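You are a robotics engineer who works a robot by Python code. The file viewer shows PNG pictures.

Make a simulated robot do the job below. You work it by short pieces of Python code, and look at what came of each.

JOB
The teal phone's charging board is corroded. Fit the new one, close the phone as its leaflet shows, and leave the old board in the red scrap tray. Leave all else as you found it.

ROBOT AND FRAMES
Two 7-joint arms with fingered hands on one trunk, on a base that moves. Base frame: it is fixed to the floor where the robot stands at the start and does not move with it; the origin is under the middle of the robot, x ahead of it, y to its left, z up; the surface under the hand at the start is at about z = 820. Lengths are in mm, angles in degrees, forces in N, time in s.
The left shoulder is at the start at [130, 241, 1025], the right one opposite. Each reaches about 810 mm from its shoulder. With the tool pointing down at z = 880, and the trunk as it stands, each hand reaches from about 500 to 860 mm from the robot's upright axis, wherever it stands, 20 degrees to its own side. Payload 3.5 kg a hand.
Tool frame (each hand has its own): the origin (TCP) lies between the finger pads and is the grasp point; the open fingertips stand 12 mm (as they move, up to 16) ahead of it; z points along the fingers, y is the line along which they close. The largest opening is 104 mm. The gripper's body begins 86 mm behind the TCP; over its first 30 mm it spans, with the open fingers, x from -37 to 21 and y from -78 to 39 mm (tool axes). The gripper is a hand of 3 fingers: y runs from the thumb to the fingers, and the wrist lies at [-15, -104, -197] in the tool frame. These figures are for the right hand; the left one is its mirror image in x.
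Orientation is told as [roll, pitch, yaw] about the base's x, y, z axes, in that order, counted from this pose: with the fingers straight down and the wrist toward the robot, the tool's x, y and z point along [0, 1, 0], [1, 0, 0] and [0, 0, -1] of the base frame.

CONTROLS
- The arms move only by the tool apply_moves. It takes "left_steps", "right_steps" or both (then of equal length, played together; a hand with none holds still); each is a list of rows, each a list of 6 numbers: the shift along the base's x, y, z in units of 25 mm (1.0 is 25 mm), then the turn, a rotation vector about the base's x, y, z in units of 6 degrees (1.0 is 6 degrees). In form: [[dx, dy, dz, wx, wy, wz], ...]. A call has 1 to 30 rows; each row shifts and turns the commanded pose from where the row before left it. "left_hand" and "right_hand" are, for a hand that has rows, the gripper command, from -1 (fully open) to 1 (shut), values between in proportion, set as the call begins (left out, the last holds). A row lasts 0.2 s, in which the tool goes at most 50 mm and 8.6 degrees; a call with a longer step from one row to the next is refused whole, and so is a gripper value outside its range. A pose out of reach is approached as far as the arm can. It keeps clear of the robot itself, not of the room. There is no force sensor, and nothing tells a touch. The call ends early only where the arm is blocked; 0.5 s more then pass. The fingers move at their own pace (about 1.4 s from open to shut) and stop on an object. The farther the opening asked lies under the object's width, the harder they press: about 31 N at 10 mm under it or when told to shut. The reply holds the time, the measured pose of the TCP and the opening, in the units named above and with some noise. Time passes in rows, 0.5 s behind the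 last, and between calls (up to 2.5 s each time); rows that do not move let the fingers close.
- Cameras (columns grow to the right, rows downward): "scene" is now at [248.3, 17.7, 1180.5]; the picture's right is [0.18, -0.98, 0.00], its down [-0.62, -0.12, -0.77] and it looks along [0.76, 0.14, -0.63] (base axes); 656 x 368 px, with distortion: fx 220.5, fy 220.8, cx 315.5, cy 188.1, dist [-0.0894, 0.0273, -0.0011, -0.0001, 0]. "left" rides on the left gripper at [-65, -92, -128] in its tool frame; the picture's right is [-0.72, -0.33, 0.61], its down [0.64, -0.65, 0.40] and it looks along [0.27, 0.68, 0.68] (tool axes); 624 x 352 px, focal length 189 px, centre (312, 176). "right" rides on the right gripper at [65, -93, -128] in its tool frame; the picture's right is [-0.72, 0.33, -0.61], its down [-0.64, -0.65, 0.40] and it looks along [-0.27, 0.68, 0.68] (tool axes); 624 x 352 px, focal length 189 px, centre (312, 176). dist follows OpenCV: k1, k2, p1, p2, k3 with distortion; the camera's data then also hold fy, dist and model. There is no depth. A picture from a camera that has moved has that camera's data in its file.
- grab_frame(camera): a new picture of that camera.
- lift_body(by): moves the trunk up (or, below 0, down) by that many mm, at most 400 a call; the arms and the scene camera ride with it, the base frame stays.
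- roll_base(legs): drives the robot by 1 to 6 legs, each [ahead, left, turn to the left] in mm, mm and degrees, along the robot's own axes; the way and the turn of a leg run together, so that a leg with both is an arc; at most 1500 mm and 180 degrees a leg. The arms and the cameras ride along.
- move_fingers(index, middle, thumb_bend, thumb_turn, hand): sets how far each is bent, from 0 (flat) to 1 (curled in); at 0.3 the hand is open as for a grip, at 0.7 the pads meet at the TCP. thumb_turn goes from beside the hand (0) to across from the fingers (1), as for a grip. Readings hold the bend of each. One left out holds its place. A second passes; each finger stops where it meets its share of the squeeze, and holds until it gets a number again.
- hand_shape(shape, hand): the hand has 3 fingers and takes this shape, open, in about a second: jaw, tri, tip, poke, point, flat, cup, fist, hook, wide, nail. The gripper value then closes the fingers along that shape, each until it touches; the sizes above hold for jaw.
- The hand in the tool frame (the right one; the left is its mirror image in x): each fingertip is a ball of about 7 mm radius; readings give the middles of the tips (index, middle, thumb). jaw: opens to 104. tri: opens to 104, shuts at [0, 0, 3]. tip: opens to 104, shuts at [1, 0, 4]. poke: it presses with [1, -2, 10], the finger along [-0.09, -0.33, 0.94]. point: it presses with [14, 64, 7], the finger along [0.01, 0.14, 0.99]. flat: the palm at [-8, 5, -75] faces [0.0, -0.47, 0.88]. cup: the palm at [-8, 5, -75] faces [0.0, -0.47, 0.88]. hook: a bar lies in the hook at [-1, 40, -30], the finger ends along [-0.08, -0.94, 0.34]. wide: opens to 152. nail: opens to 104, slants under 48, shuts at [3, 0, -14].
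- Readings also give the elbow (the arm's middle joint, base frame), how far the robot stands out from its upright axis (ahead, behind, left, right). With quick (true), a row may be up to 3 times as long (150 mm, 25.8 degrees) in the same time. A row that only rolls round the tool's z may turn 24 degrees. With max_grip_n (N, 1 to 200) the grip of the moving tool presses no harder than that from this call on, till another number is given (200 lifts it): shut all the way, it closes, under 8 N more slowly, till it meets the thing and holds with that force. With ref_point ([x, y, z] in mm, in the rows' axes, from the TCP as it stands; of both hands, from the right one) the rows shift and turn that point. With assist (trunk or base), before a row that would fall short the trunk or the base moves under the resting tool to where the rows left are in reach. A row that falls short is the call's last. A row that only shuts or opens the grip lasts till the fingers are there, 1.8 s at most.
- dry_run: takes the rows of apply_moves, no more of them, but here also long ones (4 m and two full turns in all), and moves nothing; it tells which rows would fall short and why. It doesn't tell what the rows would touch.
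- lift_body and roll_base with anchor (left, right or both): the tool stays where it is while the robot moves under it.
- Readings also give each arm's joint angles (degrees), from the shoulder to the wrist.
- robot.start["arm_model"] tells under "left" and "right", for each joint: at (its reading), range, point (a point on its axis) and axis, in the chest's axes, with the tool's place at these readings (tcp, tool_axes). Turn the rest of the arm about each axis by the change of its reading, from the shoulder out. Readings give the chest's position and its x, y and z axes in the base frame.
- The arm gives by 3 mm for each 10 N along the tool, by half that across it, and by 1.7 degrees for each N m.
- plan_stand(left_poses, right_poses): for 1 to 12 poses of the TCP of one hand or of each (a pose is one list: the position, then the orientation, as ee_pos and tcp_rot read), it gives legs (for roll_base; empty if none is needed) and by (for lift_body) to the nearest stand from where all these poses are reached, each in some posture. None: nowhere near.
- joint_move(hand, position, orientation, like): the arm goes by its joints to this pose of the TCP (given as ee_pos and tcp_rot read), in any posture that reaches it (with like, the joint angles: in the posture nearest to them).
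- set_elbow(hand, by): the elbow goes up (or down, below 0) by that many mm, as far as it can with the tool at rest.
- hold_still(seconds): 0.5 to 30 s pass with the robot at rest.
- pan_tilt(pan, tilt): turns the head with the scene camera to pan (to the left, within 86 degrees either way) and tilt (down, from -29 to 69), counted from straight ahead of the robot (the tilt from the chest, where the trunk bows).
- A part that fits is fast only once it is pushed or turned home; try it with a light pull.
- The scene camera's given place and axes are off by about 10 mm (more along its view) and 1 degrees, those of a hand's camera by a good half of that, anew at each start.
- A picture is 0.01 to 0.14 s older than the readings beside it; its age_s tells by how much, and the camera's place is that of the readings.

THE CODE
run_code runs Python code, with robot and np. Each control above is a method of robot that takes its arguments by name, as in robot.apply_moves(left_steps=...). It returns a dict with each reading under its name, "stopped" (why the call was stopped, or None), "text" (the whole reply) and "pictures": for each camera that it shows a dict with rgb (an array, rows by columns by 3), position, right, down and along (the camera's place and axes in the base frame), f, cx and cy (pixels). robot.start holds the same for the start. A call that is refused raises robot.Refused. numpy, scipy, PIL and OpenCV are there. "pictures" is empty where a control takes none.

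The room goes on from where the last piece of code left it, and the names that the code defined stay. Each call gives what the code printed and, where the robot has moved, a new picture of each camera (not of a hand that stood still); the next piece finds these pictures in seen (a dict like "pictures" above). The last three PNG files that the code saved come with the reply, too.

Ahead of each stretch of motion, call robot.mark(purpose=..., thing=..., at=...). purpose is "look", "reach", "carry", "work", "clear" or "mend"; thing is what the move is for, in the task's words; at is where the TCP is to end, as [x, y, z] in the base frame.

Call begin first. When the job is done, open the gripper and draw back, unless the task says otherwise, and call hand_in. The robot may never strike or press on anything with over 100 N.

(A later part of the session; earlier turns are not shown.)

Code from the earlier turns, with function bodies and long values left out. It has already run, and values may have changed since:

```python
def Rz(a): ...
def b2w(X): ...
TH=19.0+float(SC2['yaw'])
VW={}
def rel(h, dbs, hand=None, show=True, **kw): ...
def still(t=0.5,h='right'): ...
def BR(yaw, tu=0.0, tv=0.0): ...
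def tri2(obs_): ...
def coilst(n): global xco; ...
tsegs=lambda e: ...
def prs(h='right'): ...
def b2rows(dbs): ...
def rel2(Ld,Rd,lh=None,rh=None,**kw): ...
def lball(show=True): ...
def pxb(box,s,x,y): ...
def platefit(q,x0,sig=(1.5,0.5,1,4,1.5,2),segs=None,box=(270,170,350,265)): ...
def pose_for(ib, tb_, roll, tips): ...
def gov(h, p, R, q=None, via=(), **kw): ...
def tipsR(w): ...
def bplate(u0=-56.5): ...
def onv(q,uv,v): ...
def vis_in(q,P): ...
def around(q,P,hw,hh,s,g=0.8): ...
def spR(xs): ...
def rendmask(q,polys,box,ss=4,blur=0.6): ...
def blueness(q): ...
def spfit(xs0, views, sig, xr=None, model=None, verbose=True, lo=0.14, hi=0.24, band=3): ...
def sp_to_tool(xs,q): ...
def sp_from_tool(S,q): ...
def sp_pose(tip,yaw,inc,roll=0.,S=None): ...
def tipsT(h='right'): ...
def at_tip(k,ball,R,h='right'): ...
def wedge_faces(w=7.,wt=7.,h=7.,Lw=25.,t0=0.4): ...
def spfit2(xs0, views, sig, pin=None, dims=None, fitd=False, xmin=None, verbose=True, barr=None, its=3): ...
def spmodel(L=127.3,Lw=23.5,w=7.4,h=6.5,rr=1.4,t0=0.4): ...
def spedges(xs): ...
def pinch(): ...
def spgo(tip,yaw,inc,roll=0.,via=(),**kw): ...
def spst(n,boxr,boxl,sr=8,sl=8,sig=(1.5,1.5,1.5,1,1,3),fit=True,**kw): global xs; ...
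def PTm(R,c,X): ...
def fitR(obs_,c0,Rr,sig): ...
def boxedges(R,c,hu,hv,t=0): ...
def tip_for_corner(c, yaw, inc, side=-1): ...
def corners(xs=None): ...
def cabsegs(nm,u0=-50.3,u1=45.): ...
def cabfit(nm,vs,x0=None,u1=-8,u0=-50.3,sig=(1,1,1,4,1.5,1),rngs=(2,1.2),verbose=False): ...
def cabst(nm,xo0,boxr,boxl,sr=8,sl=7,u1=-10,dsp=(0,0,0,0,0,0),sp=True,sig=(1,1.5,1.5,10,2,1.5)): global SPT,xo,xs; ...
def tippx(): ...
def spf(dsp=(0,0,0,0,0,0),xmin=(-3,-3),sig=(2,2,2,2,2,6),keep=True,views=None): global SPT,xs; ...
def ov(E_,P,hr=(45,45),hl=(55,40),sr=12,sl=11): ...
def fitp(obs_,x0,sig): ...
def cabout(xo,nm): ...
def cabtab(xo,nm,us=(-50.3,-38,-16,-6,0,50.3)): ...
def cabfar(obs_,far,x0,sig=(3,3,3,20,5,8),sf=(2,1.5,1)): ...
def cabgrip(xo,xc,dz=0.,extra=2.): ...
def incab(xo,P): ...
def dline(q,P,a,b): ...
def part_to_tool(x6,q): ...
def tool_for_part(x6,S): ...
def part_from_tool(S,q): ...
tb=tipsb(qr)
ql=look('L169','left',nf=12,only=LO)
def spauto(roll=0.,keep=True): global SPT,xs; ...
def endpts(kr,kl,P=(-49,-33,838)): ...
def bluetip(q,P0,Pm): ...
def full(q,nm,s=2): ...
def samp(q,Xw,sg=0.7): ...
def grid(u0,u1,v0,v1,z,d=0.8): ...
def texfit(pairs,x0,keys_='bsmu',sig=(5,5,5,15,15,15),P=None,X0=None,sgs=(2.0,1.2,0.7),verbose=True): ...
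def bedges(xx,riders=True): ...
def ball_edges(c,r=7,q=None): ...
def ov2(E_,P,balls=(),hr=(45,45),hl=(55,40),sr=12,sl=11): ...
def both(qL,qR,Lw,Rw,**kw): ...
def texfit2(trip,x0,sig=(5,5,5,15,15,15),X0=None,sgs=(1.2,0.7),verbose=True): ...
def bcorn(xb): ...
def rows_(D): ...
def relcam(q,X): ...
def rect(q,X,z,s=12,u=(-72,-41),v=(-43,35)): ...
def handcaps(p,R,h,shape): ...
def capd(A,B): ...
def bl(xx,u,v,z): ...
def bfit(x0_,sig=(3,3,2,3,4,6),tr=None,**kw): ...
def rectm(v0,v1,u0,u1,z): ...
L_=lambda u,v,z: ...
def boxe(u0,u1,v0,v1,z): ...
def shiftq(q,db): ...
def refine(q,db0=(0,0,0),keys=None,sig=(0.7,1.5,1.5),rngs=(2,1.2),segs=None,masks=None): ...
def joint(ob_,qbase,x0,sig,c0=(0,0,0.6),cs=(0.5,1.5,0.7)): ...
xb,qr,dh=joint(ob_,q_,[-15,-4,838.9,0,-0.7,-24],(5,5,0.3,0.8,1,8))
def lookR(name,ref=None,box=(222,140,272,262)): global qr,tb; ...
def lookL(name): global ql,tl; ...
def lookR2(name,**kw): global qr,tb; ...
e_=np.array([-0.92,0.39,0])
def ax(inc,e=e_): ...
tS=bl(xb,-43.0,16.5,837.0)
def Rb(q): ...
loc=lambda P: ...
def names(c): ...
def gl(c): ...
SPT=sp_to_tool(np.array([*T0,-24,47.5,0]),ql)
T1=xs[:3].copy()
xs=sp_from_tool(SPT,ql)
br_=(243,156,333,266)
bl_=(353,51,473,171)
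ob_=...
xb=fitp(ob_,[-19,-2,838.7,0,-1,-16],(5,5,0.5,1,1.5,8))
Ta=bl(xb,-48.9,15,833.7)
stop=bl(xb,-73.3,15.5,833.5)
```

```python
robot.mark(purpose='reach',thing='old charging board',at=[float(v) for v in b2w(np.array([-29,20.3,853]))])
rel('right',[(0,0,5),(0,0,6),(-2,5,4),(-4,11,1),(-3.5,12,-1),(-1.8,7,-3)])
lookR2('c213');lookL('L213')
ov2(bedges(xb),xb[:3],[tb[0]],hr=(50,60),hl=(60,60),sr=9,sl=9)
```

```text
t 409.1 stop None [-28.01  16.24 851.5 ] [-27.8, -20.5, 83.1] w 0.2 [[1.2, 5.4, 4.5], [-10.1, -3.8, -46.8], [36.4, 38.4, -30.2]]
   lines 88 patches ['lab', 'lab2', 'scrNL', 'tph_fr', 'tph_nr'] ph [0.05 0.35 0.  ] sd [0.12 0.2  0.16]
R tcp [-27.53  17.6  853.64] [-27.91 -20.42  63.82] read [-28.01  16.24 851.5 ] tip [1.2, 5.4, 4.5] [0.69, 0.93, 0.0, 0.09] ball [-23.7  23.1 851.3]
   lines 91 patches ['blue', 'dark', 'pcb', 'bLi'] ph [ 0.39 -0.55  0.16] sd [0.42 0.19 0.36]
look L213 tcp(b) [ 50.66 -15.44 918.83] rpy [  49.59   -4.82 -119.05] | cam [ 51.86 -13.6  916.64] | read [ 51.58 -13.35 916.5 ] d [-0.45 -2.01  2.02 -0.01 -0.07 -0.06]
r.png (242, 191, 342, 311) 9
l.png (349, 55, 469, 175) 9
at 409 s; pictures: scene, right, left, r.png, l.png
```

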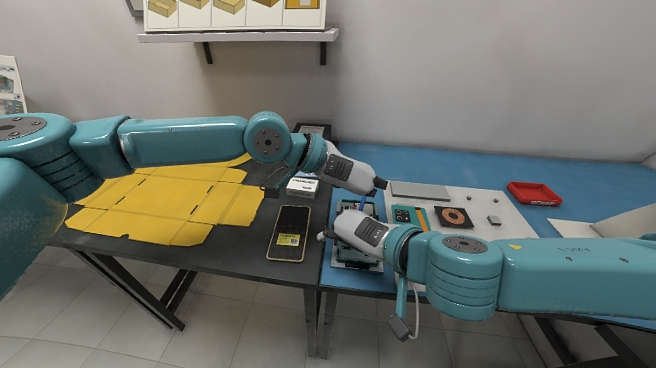

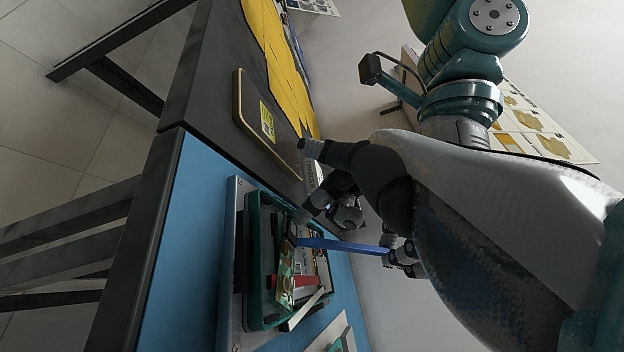

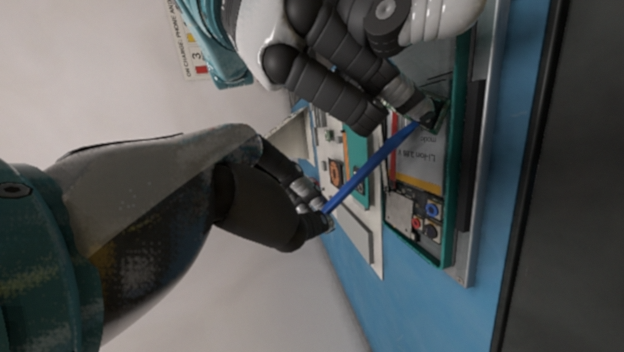

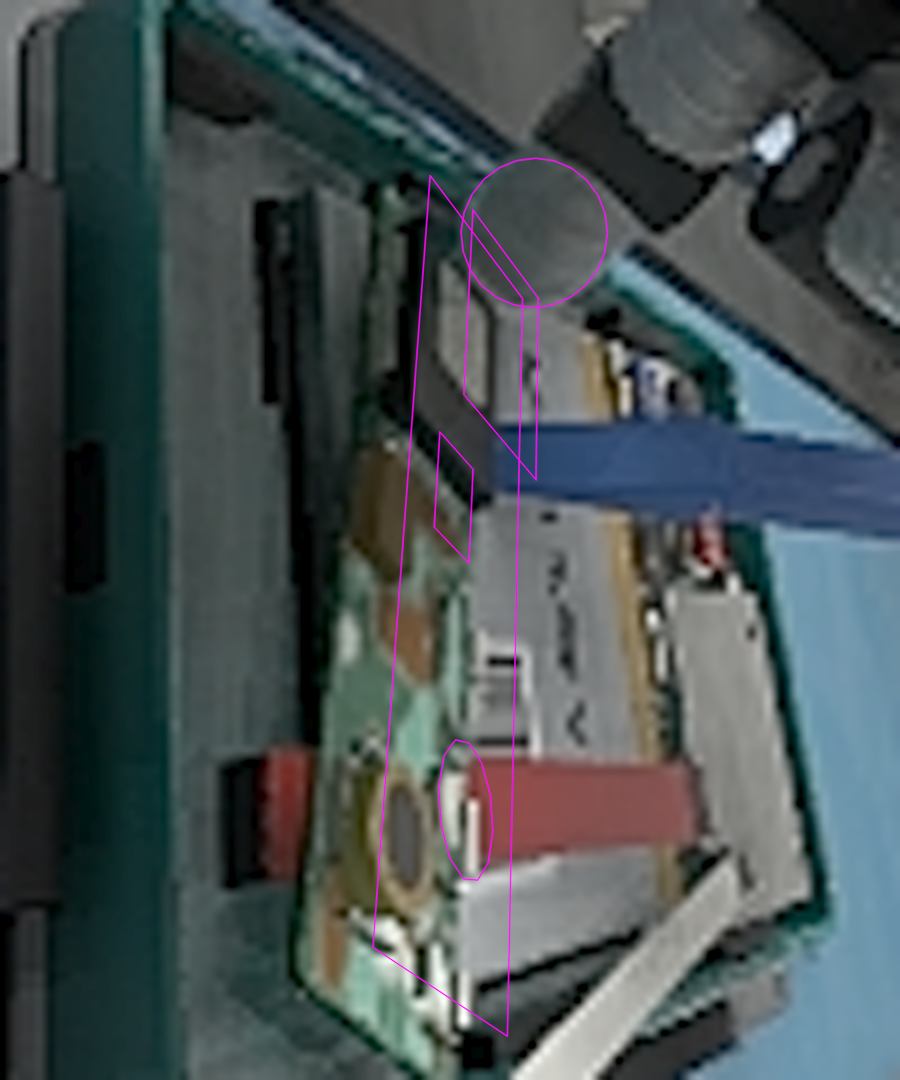

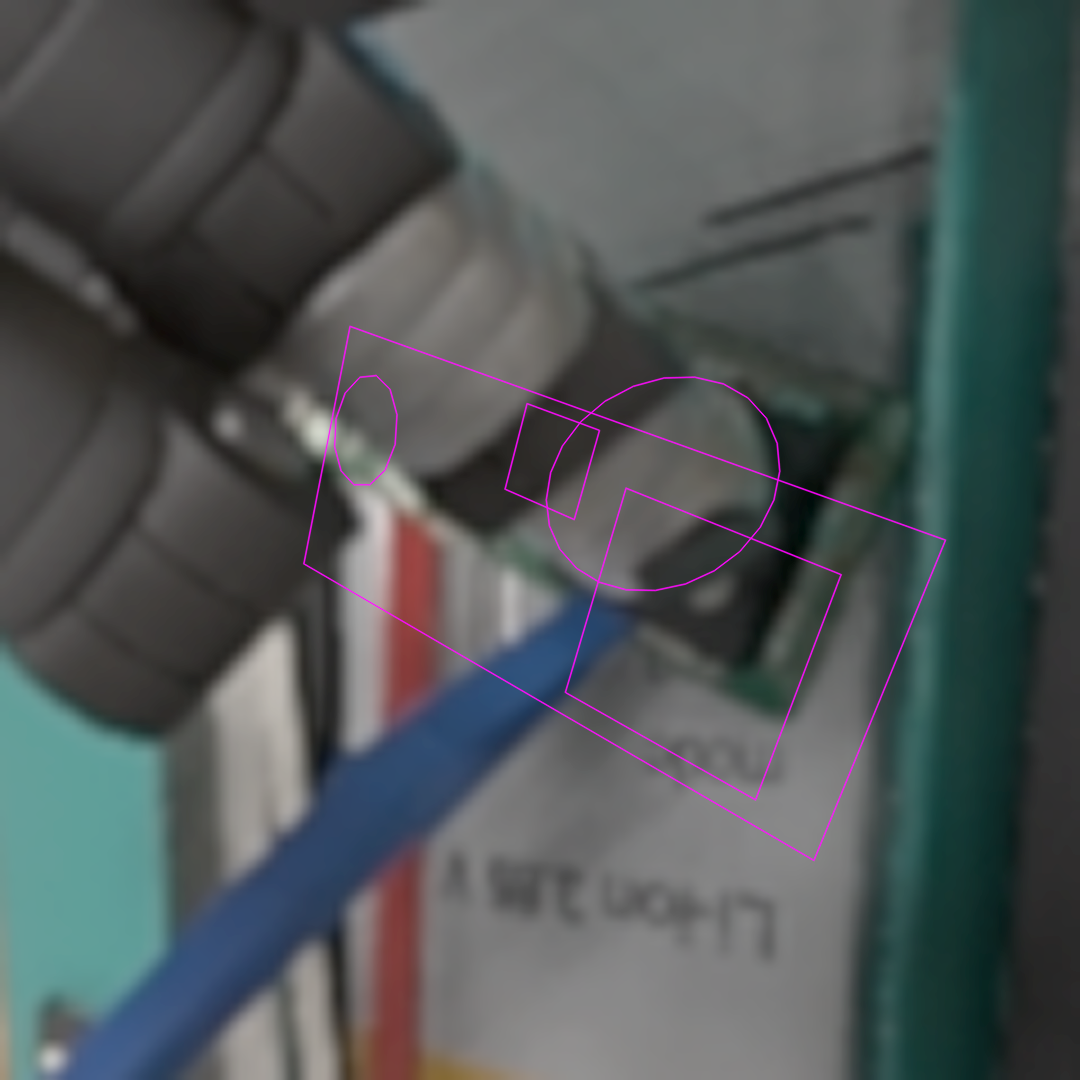

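```python
br_=(242,191,342,311);bl_=(349,55,469,175)
ob_=[(ql,pxb(bl_,9,840,420),L_(-65,27.6,837.1)),(ql,pxb(bl_,9,735,665),L_(-48.3,27.6,837.1)),(ql,pxb(bl_,9,783,722),L_(-44.5,30,833.5)),(ql,pxb(bl_,9,912,402),L_(-68,30,833.5)),
 (qr,pxb(br_,9,405,848),L_(-61,-28.3,837.1)),(qr,pxb(br_,9,420,215),L_(-65,27.6,837.1)),(qr,pxb(br_,9,408,385),L_(-65,6.3,837.1)),(qr,pxb(br_,9,495,500),L_(-48.3,6.3,837.1)),
 (qr,pxb(br_,9,302,978),L_(-68,-40,833.5))]
xb=fitp(ob_,[-31,-3,838.7,0,-1,-20],(5,5,0.5,1.5,2,8));print(bcorn(xb).tolist())
spauto(keep=False);print(loc(xs[:3]))
ov2(bedges(xb)+spedges(xs),xb[:3],[],hr=(60,70),hl=(70,70),sr=8,sl=8)
full(qr,'a.png')
```

```text
fit [-31.89  -5.16 838.91  -2.08  -0.66 -25.01] res [-0.8  1.5  0.1 -0.2 -0.3 -0.5  1.4 -1.   0.3 -1.8  0.7 -0.2  0.5  1.3 -0.4 -0.1 -0.5  1.1]
[[-56.7, -32.4, 840.1], [-35.4, -42.4, 840.3], [-5.6, 21.4, 837.8], [-26.9, 31.3, 837.5]]
auto [-14.5   5.8 841.4 -16.7  43.6   0. ] [0.79, 0.79] 102.8 | pred [ -5.3  12.8 833.4 -24.4  51.1   0.1]
spudger [-14.36   5.54 840.84 -15.63  45.27  -1.62] sd [0.05 0.04 0.06 0.09 0.06 0.82] cost 287
[[-15.37, 2.19, 840.91], [-13.35, 8.89, 840.77]]
[-45.7  12.9 835.9]
r.png (226, 183, 346, 323) 8
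l.png (337, 29, 477, 169) 8
at 409 s; pictures: r.png, l.png, a.png
```

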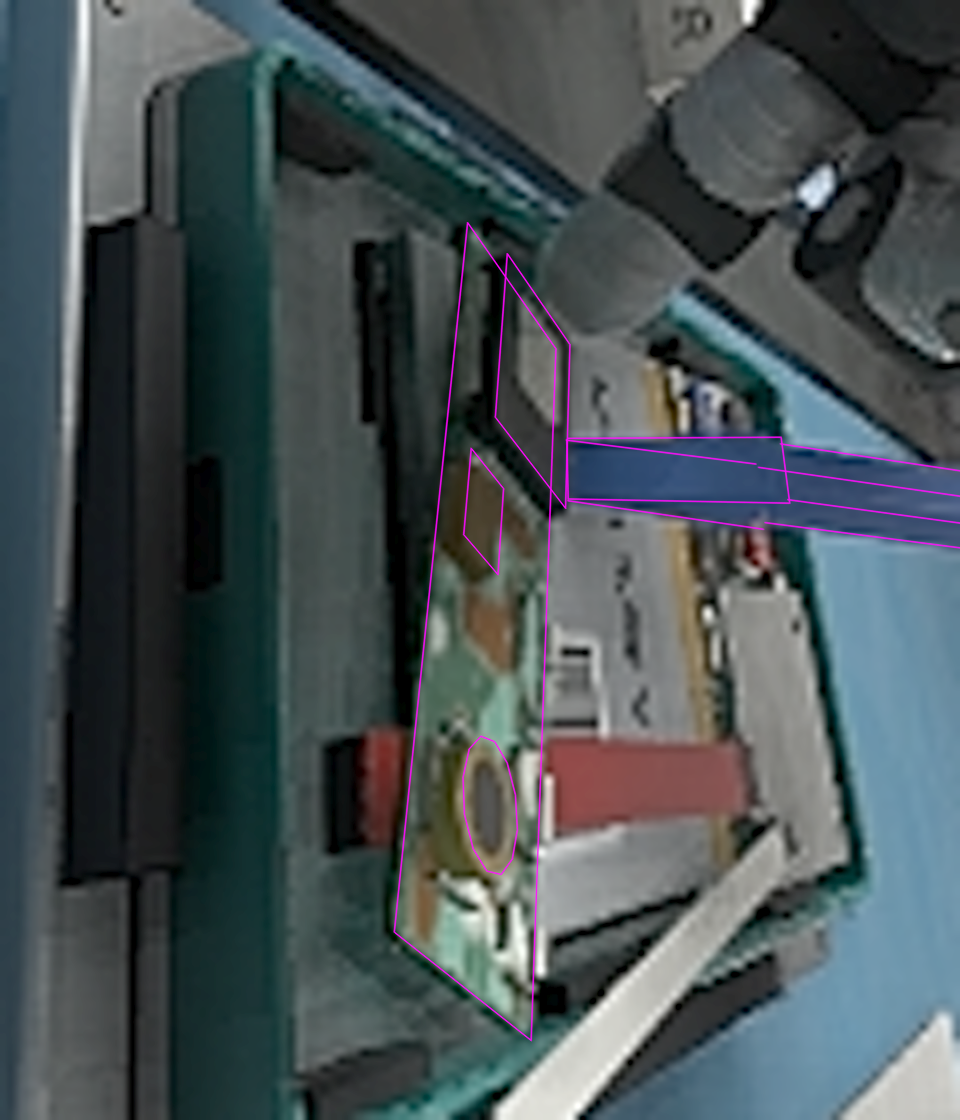

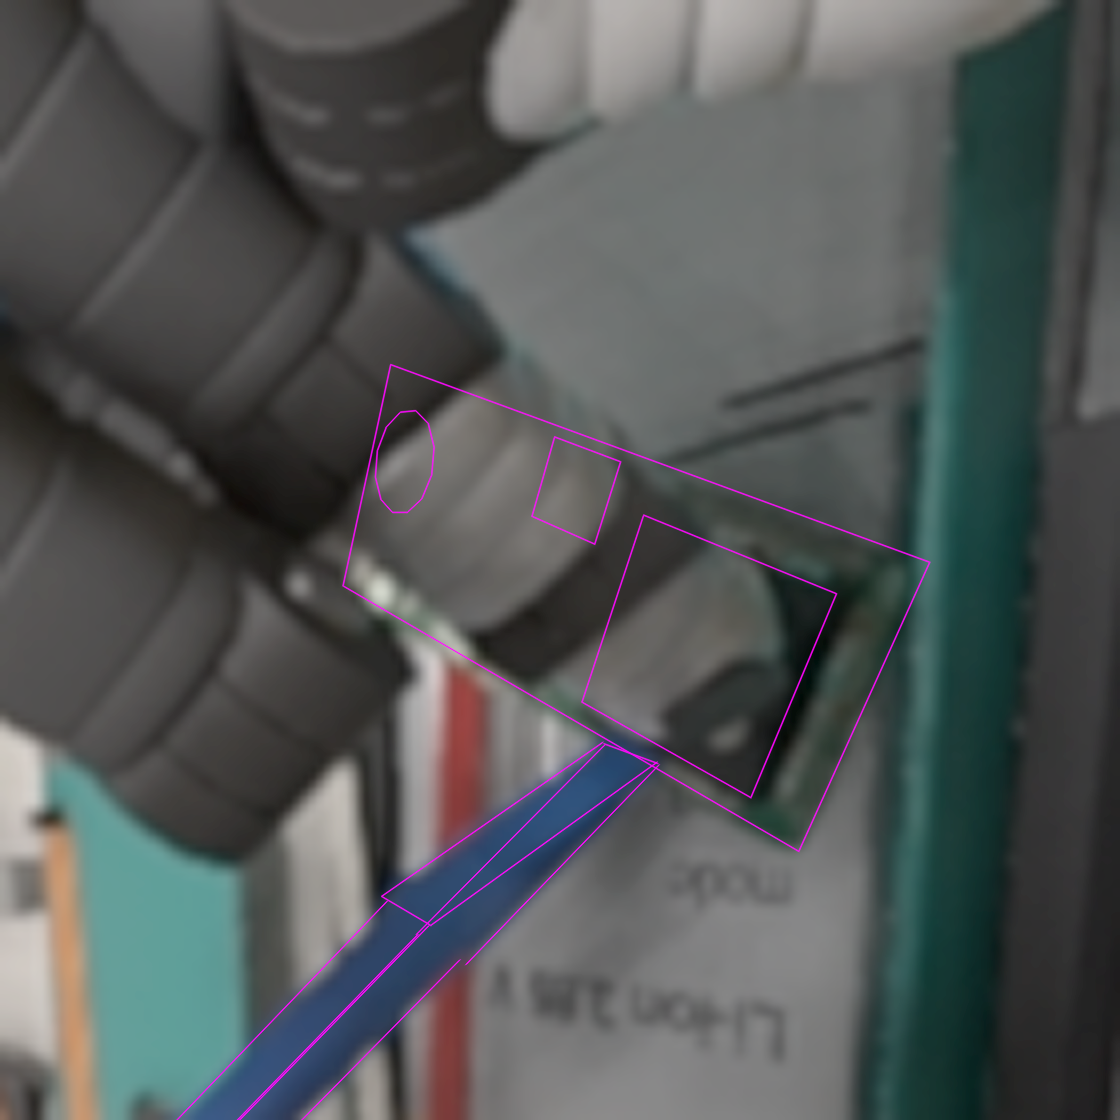

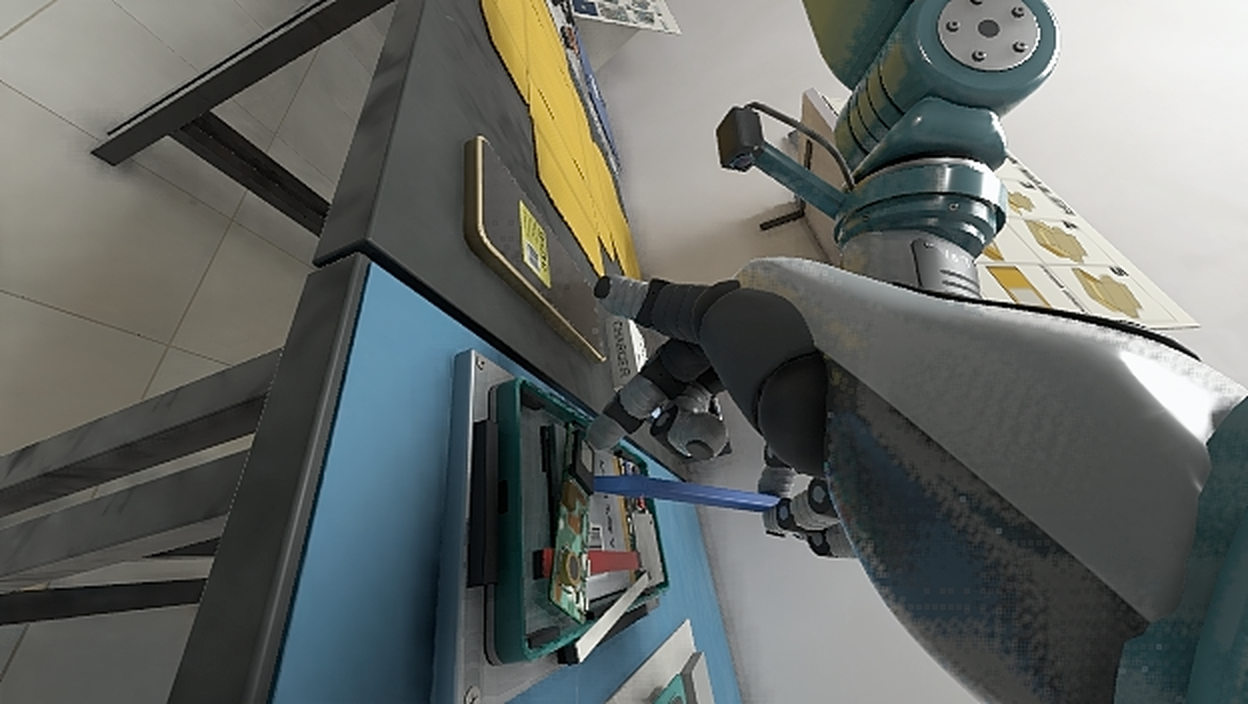

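```python
Rq=BR(60,34,20);pk=np.array([1.8,2.0,3.6])
pinS=bl(xb,-67.5,15.5,837.1);print(pinS)
Rw=[(b2w(pinS+[0,0,11.5])-Rq@pk,Rq)]
Lw=[(ql['tcp']+Rz(TH)@(-ax(50)*8+[0,0,2]),ql['Rt']),(ql['tcp']+Rz(TH)@(-ax(50)*8+[-4,0,6]),ql['Rt'])]
r_=both(ql,qr,Lw,Rw,vL=4,vR=5,wR=4,mark=('mend','old charging board','right'))
still(1.5,'left')
lookR2('c214');lookL('L214')
spauto()
ov2(bedges(xb)+spedges(xs),xb[:3],[tb[0]],hr=(60,70),hl=(70,70),sr=8,sl=8)
```

```text
[-32.99  17.17 841.67]
t 411.4 stopped None
  left [705.3, 172.7, 929.7] [49.7, -4.9, -99.8] w 0.0 jaw q [116.7, 33.0, -94.9, 101.1, 108.4, -26.7, -71.7]
  right [612.3, 171.5, 853.3] [-20.2, -34.4, 79.5] w 0.2 poke q [93.4, 44.8, -92.0, 136.4, 5.3, -47.9, 58.8]
t 412.9 [ 53.13 -15.59 929.6 ] [49.6, -5.0, -99.8] w 0.0 [[-5.7, 5.8, 3.7], [10.9, 5.7, 3.3], [0.1, -10.0, 1.7]] [0.7, 0.7, 0.67, 1.0]
   lines 78 patches ['lab', 'tph_nr'] ph [0.05 0.35 0.  ] sd [0.1  0.31 0.19]
R tcp [-35.56  14.89 855.12] [-20.2  -34.3   60.15] read [-35.1   13.85 853.2 ] tip [1.1, 9.0, 5.5] [0.63, 0.93, 0.0, 0.07] ball [-29.6  23.6 855.6]
   lines 97 patches ['blue', 'red', 'dark', 'pcb', 'bLi'] ph [ 0.61 -0.42  0.13] sd [0.27 0.14 0.31]
look L214 tcp(b) [ 51.84 -17.48 930.92] rpy [  49.72   -4.92 -119.11] | cam [ 53.35 -15.49 929.  ] | read [ 53.13 -15.59 929.6 ] d [-0.82 -2.4   1.82 -0.02 -0.03  0.01]
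auto [ -7.6   5.6 848.9 -19.8  47.3   0. ] [0.22, 0.22] 103.6 | pred [ -4.   10.6 845.3 -24.3  51.3  -0.1]
spudger [ -8.1    5.18 848.18 -17.89  48.9    3.25] sd [0.04 0.05 0.05 0.09 0.06 0.77] cost 274
[[-9.03, 1.81, 848.05], [-7.17, 8.55, 848.31]]
r.png (236, 183, 356, 323) 8
l.png (353, 25, 493, 165) 8
at 413 s; pictures: scene, right, left, r.png, l.png
```

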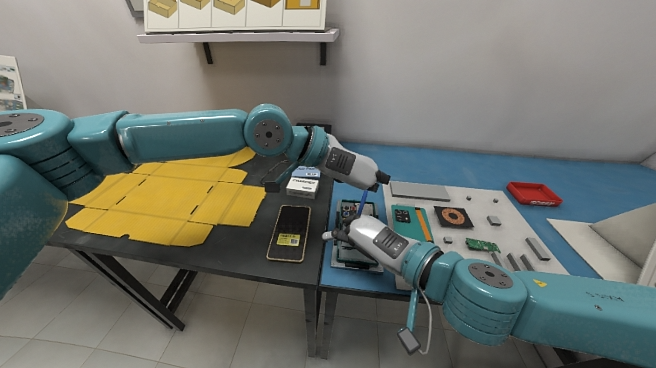

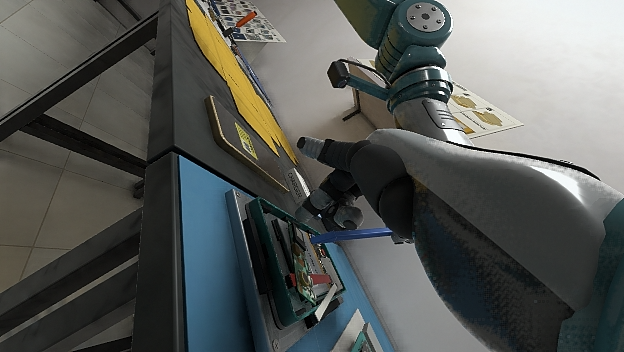

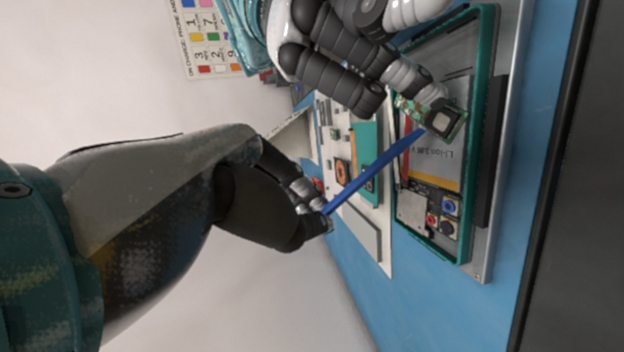

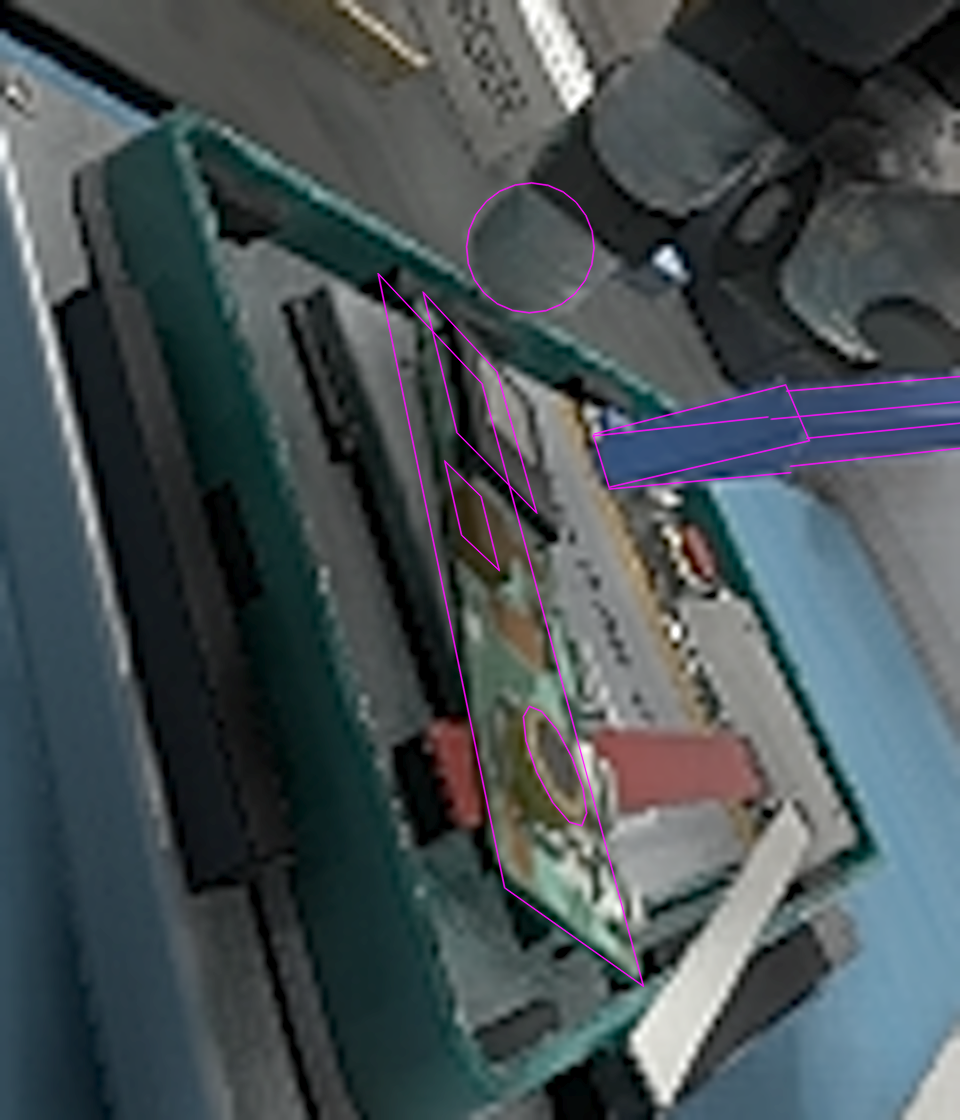

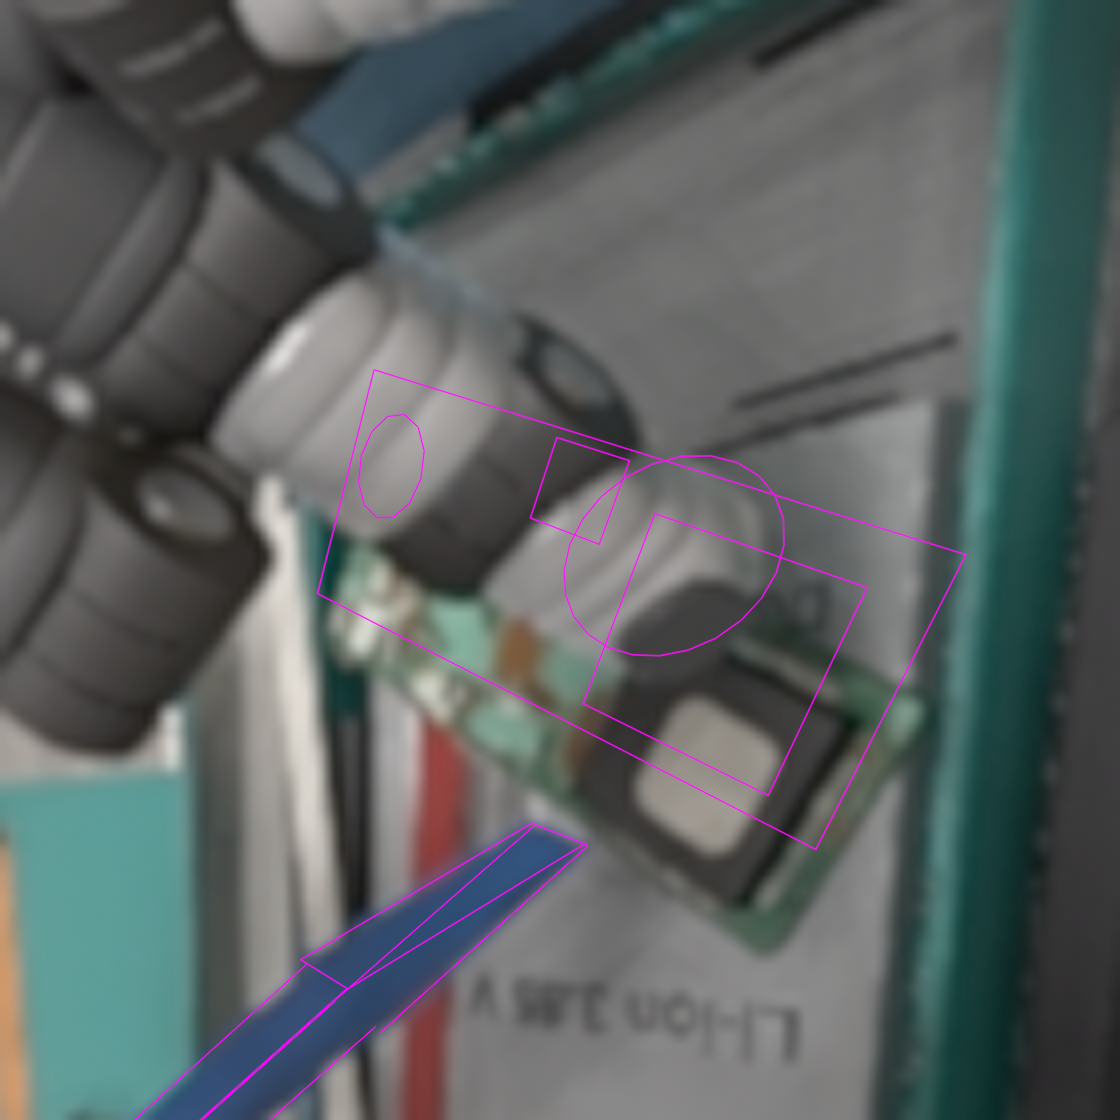

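```python
br_=(236,183,356,323);bl_=(353,25,493,165)
ob_=[(ql,pxb(bl_,8,848,712),L_(-65,27.6,837.1)),(ql,pxb(bl_,8,735,905),L_(-48.3,27.6,837.1)),(ql,pxb(bl_,8,577,783),L_(-48.3,6.3,837.1)),(ql,pxb(bl_,8,768,962),L_(-44.5,30,833.5)),(ql,pxb(bl_,8,932,708),L_(-68,30,833.5)),(ql,pxb(bl_,8,325,640),L_(-44.5,-40,833.5)),
 (qr,pxb(br_,8,560,765),L_(-61,-28.3,837.1)),(qr,pxb(br_,8,555,535),L_(-48.3,6.3,837.1)),(qr,pxb(br_,8,505,888),L_(-68,-40,833.5)),(qr,pxb(br_,8,638,980),L_(-44.5,-40,833.5))]
xb=fitp(ob_,[-26,-5,838.9,-2,-1,-32],(5,5,0.5,1.5,2,8));print(bcorn(xb).tolist())
print(tri2([(qr,pxb(br_,8,532,255)),(ql,pxb(bl_,8,660,560))]))
print('pin',bl(xb,-67.5,15.5,837.1),'gap',bl(xb,-47.9,15.5,835.5),'tip local',loc(xs[:3]))
ov2(bedges(xb),xb[:3],[],hr=(60,70),hl=(70,70),sr=8,sl=8)
```

```text
fit [-24.04  -5.34 838.03  -0.13  -2.47 -28.83] res [-0.   1.3  0.4  0.4 -0.5  1.1  0.3 -0.7  0.1 -1.6  0.3 -0.3 -0.2 -0.2  1.  -0.6 -0.5 -0.8  0.9  1.5]
[[-50.6, -30.9, 837.6], [-30.0, -42.2, 838.6], [4.0, 19.4, 838.5], [-16.6, 30.7, 837.5]]
(array([-29.56,  22.62, 855.49]), [0.04, 0.04])
pin [-23.8   16.96 841.13] gap [ -6.58   7.48 840.38] tip local [-47.8  12.7 843.3]
r.png (239, 185, 359, 325) 8
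l.png (354, 36, 494, 176) 8
at 413 s; pictures: r.png, l.png
```

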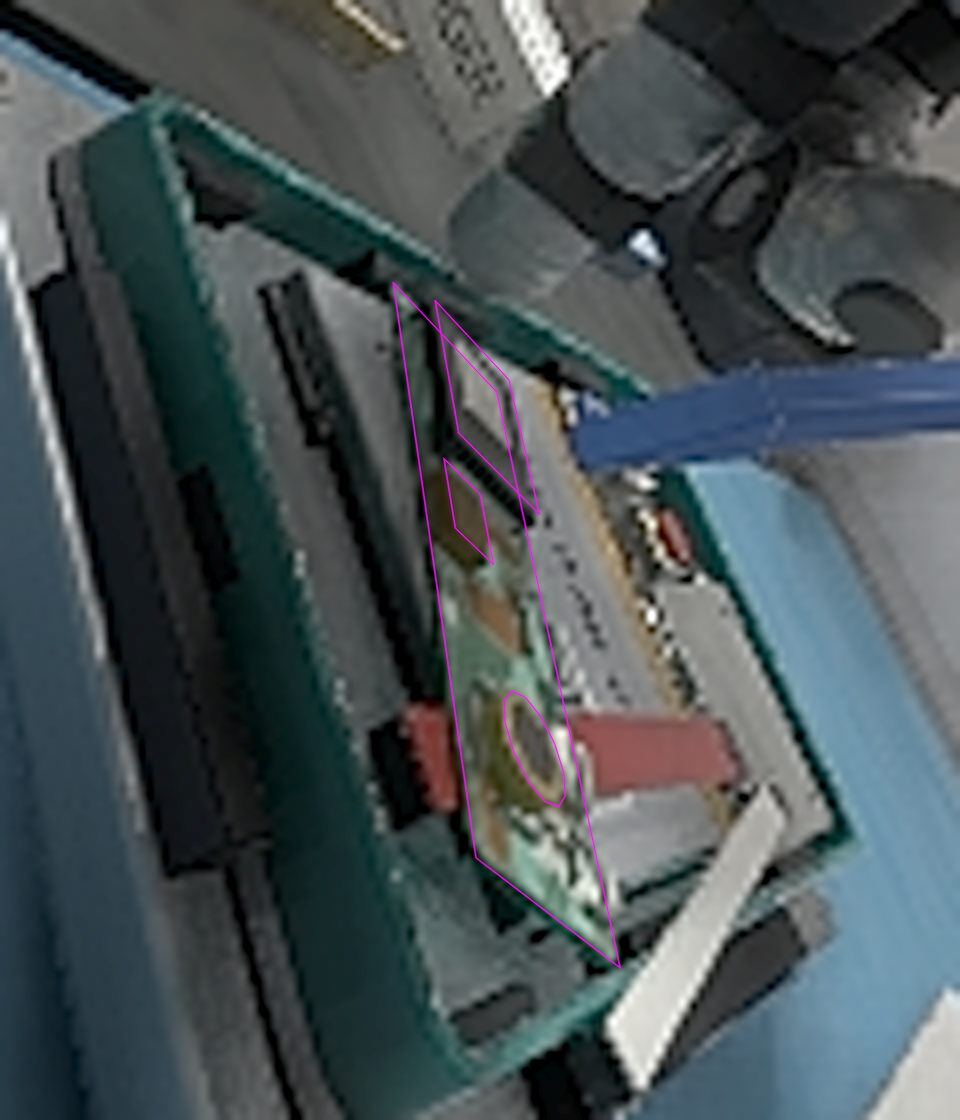

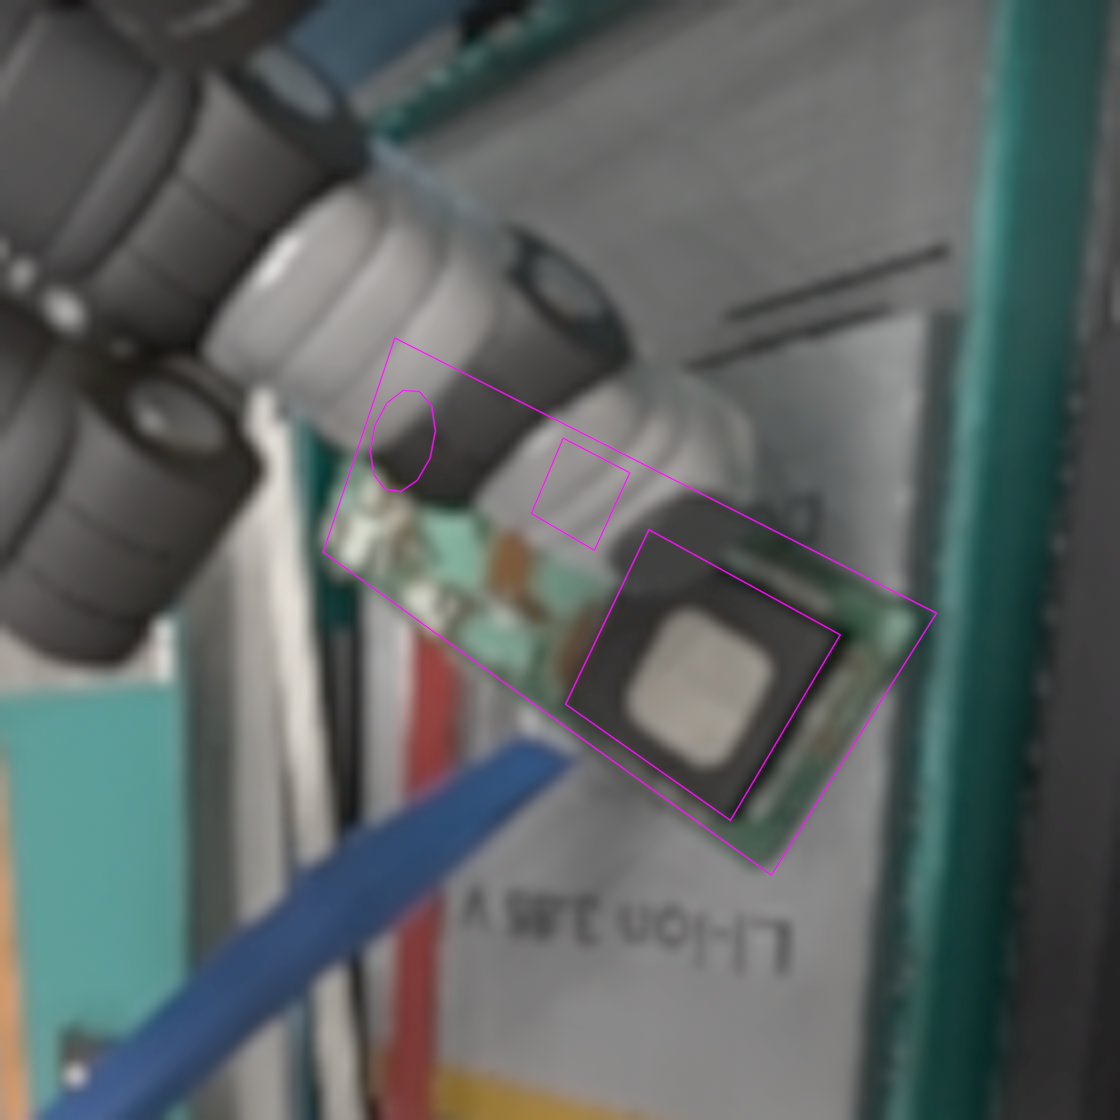

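```python
e_=np.array([-np.cos(np.radians(27)),np.sin(np.radians(27)),0])
def ax(inc): return e_*np.cos(np.radians(inc))-np.array([0,0,np.sin(np.radians(inc))])
tS=bl(xb,-45.5,16,836.8)
Rw=[(qr['tcp']+Rz(TH)@np.array([5.8,-5.6,-4.5]),qr['Rt']),(qr['tcp']+Rz(TH)@np.array([5.8,-5.6,-11.8]),qr['Rt'])]
Lw=[sp_pose(tS+[1,0,4],-23,50),sp_pose(tS,-26,50)]
r_=both(ql,qr,Lw,Rw,vL=4,wL=2.5,vR=3.5,mark=('work','speaker','left'))
lookR2('c215');lookL('L215')
spf(xmin=(4,2),keep=False);print(loc(xs[:3]))
ov2(bedges(xb)+spedges(xs),tS+[-8,0,0],[tb[0]],hr=(35,40),hl=(50,50),sr=13,sl=11)
```

```text
t 414.6 stopped None
  left [705.0, 167.6, 924.7] [51.2, -6.8, -110.5] w 0.0 jaw q [105.3, 31.8, -82.2, 93.9, 121.5, -38.3, -96.0]
  right [618.7, 166.6, 843.6] [-20.2, -34.4, 79.6] w 0.2 poke q [91.6, 46.1, -92.1, 135.2, 3.5, -45.3, 58.6]
   lines 59 patches ['scrNL'] ph [0.05 0.35 0.  ] sd [0.21 0.4  0.27]
R tcp [-32.11  10.78 846.8 ] [-20.02 -34.33  60.16] read [-30.67   7.11 843.6 ] tip [0.6, 9.7, 6.1] [0.63, 0.93, 0.0, 0.09] ball [-25.1  19.9 847.4]
   lines 41 patches ['blue', 'dark', 'bLi'] ph [0.23 0.01 0.11] sd [0.43 0.43 0.33]
look L215 tcp(b) [ 49.28 -20.4  927.49] rpy [  51.33   -6.73 -129.7 ] | cam [ 50.9  -20.82 925.61] | read [ 51.13 -20.4  924.7 ] d [-1.66 -0.12  1.78 -0.03 -0.02 -0.  ]
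pred    [ -5.45   9.22 843.35 -25.85  50.07  -0.  ]
spudger [ -5.03  10.57 844.26 -26.71  49.95   0.68] sd [0.05 0.06 0.09 0.12 0.07 0.73] cost 223
[[-6.57, 7.43, 844.23], [-3.48, 13.71, 844.29]]
[-47.9  18.9 839.4]
r.png (272, 192, 342, 272) 13
l.png (371, 70, 471, 170) 11
at 415 s; pictures: scene, right, left, r.png, l.png
```

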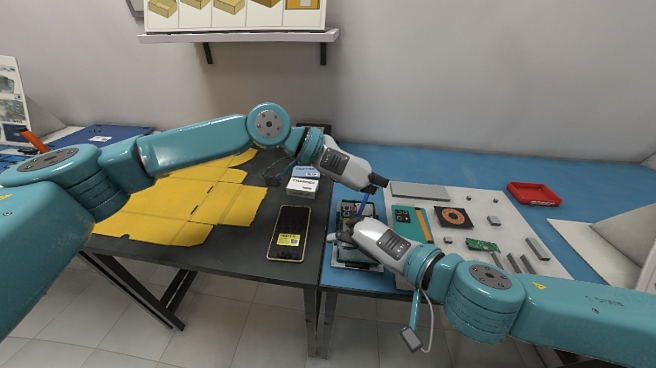

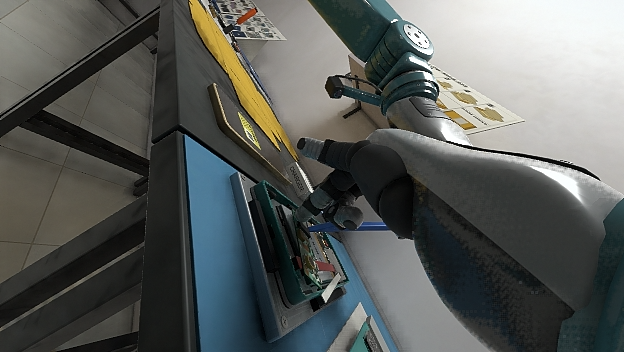

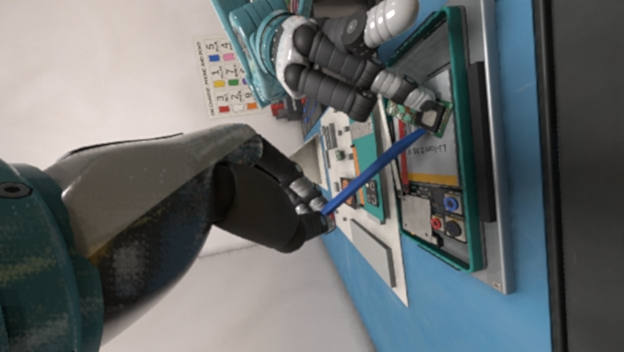

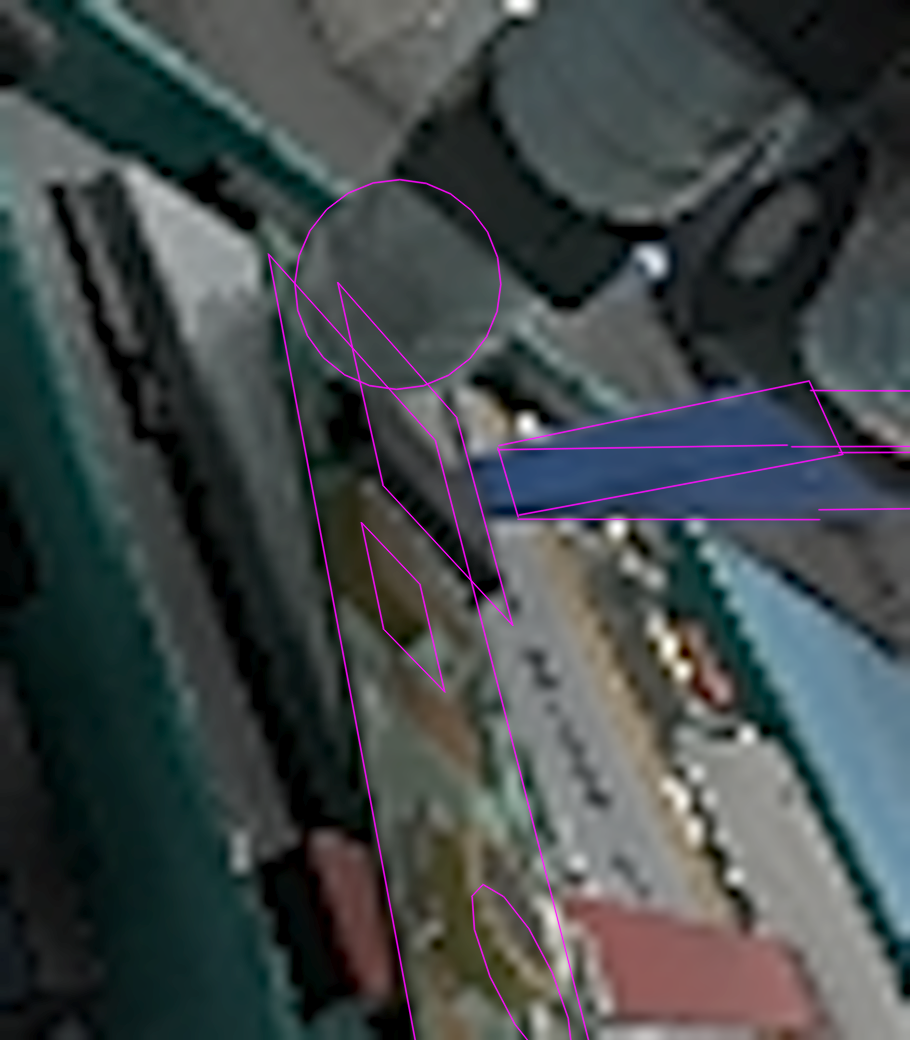

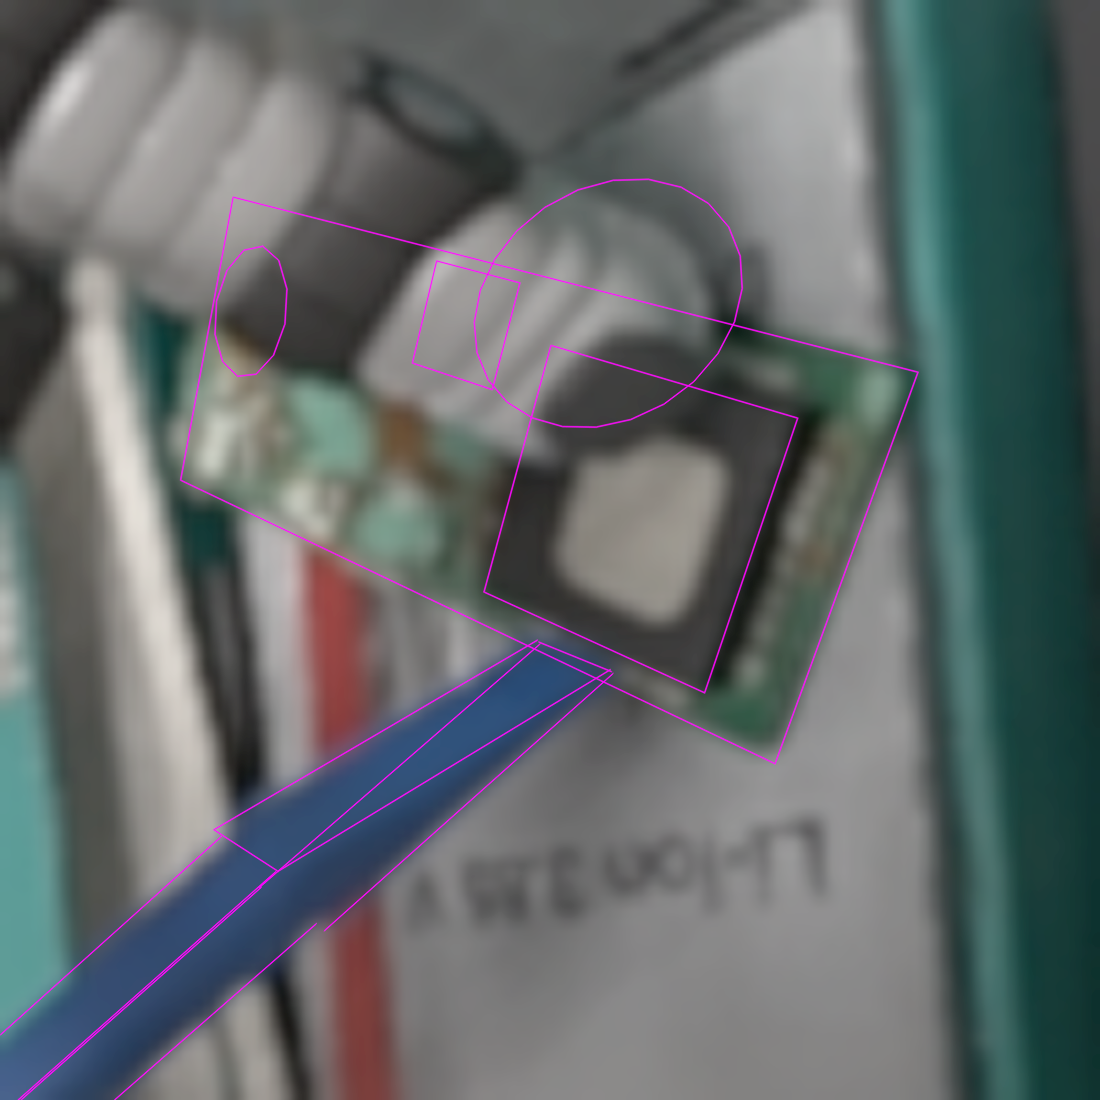

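```python
T0=np.array([-6.0,9.5,842.0]);xs=np.array([*T0,-26.5,50,0]);SPT=sp_to_tool(xs,ql)
Lw=[sp_pose(T0+1.5*e_+[0,0,-1.5],-27,51),sp_pose(T0+1.5*e_+[0,0,-1.5]+11*ax(55),-27,55)]
Rw=[(qr['tcp']+np.array([0,0,-2.]),qr['Rt'])]
print(capd(handcaps(*Lw[-1],'left','jaw'),handcaps(qr['tcp'],qr['Rt'],'right','poke')))
r_=both(ql,qr,Lw,Rw,vL=3,wL=1.5,vR=1,mark=('work','speaker','left'))
lookR2('c216');lookL('L216')
print(sp_from_tool(SPT,ql).round(1))
ov2([],tS+[-8,0,0],[],hr=(35,40),hl=(50,50),sr=13,sl=11)
```

```text
(np.float64(19.4), 1, 6)
t 416.5 stopped None
  left [693.0, 168.3, 923.9] [57.0, -5.5, -111.2] w 0.0 jaw q [104.4, 35.7, -83.5, 100.6, 119.3, -31.9, -98.1]
  right [615.2, 167.3, 843.4] [-20.0, -34.7, 80.0] w 0.2 poke q [92.4, 45.9, -93.4, 135.1, 2.3, -44.8, 60.1]
   lines 76 patches ['scrNL'] ph [0.05 0.35 0.  ] sd [0.12 0.19 0.21]
R tcp [-33.9   10.68 844.85] [-20.01 -34.64  60.78] read [-33.74   8.92 843.4 ] tip [2.0, 0.5, 2.8] [0.71, 0.93, 0.0, 0.07] ball [-33.6  13.1 842.4]
   lines 112 patches ['blue', 'dark', 'pcb', 'bLi', 'byel'] ph [ 0.08 -0.51  0.19] sd [0.35 0.16 0.3 ]
look L216 tcp(b) [ 37.44 -17.05 927.22] rpy [  56.95   -5.45 -130.44] | cam [ 40.16 -16.23 926.1 ] | read [ 40.04 -15.78 923.9 ] d [-2.15 -1.56  1.09  0.   -0.02 -0.07]
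[ -9.9   8.9 835.9 -26.6  55.7  -0.1]
r.png (274, 191, 344, 271) 13
l.png (364, 77, 464, 177) 11
at 417 s; pictures: scene, right, left, r.png, l.png
```

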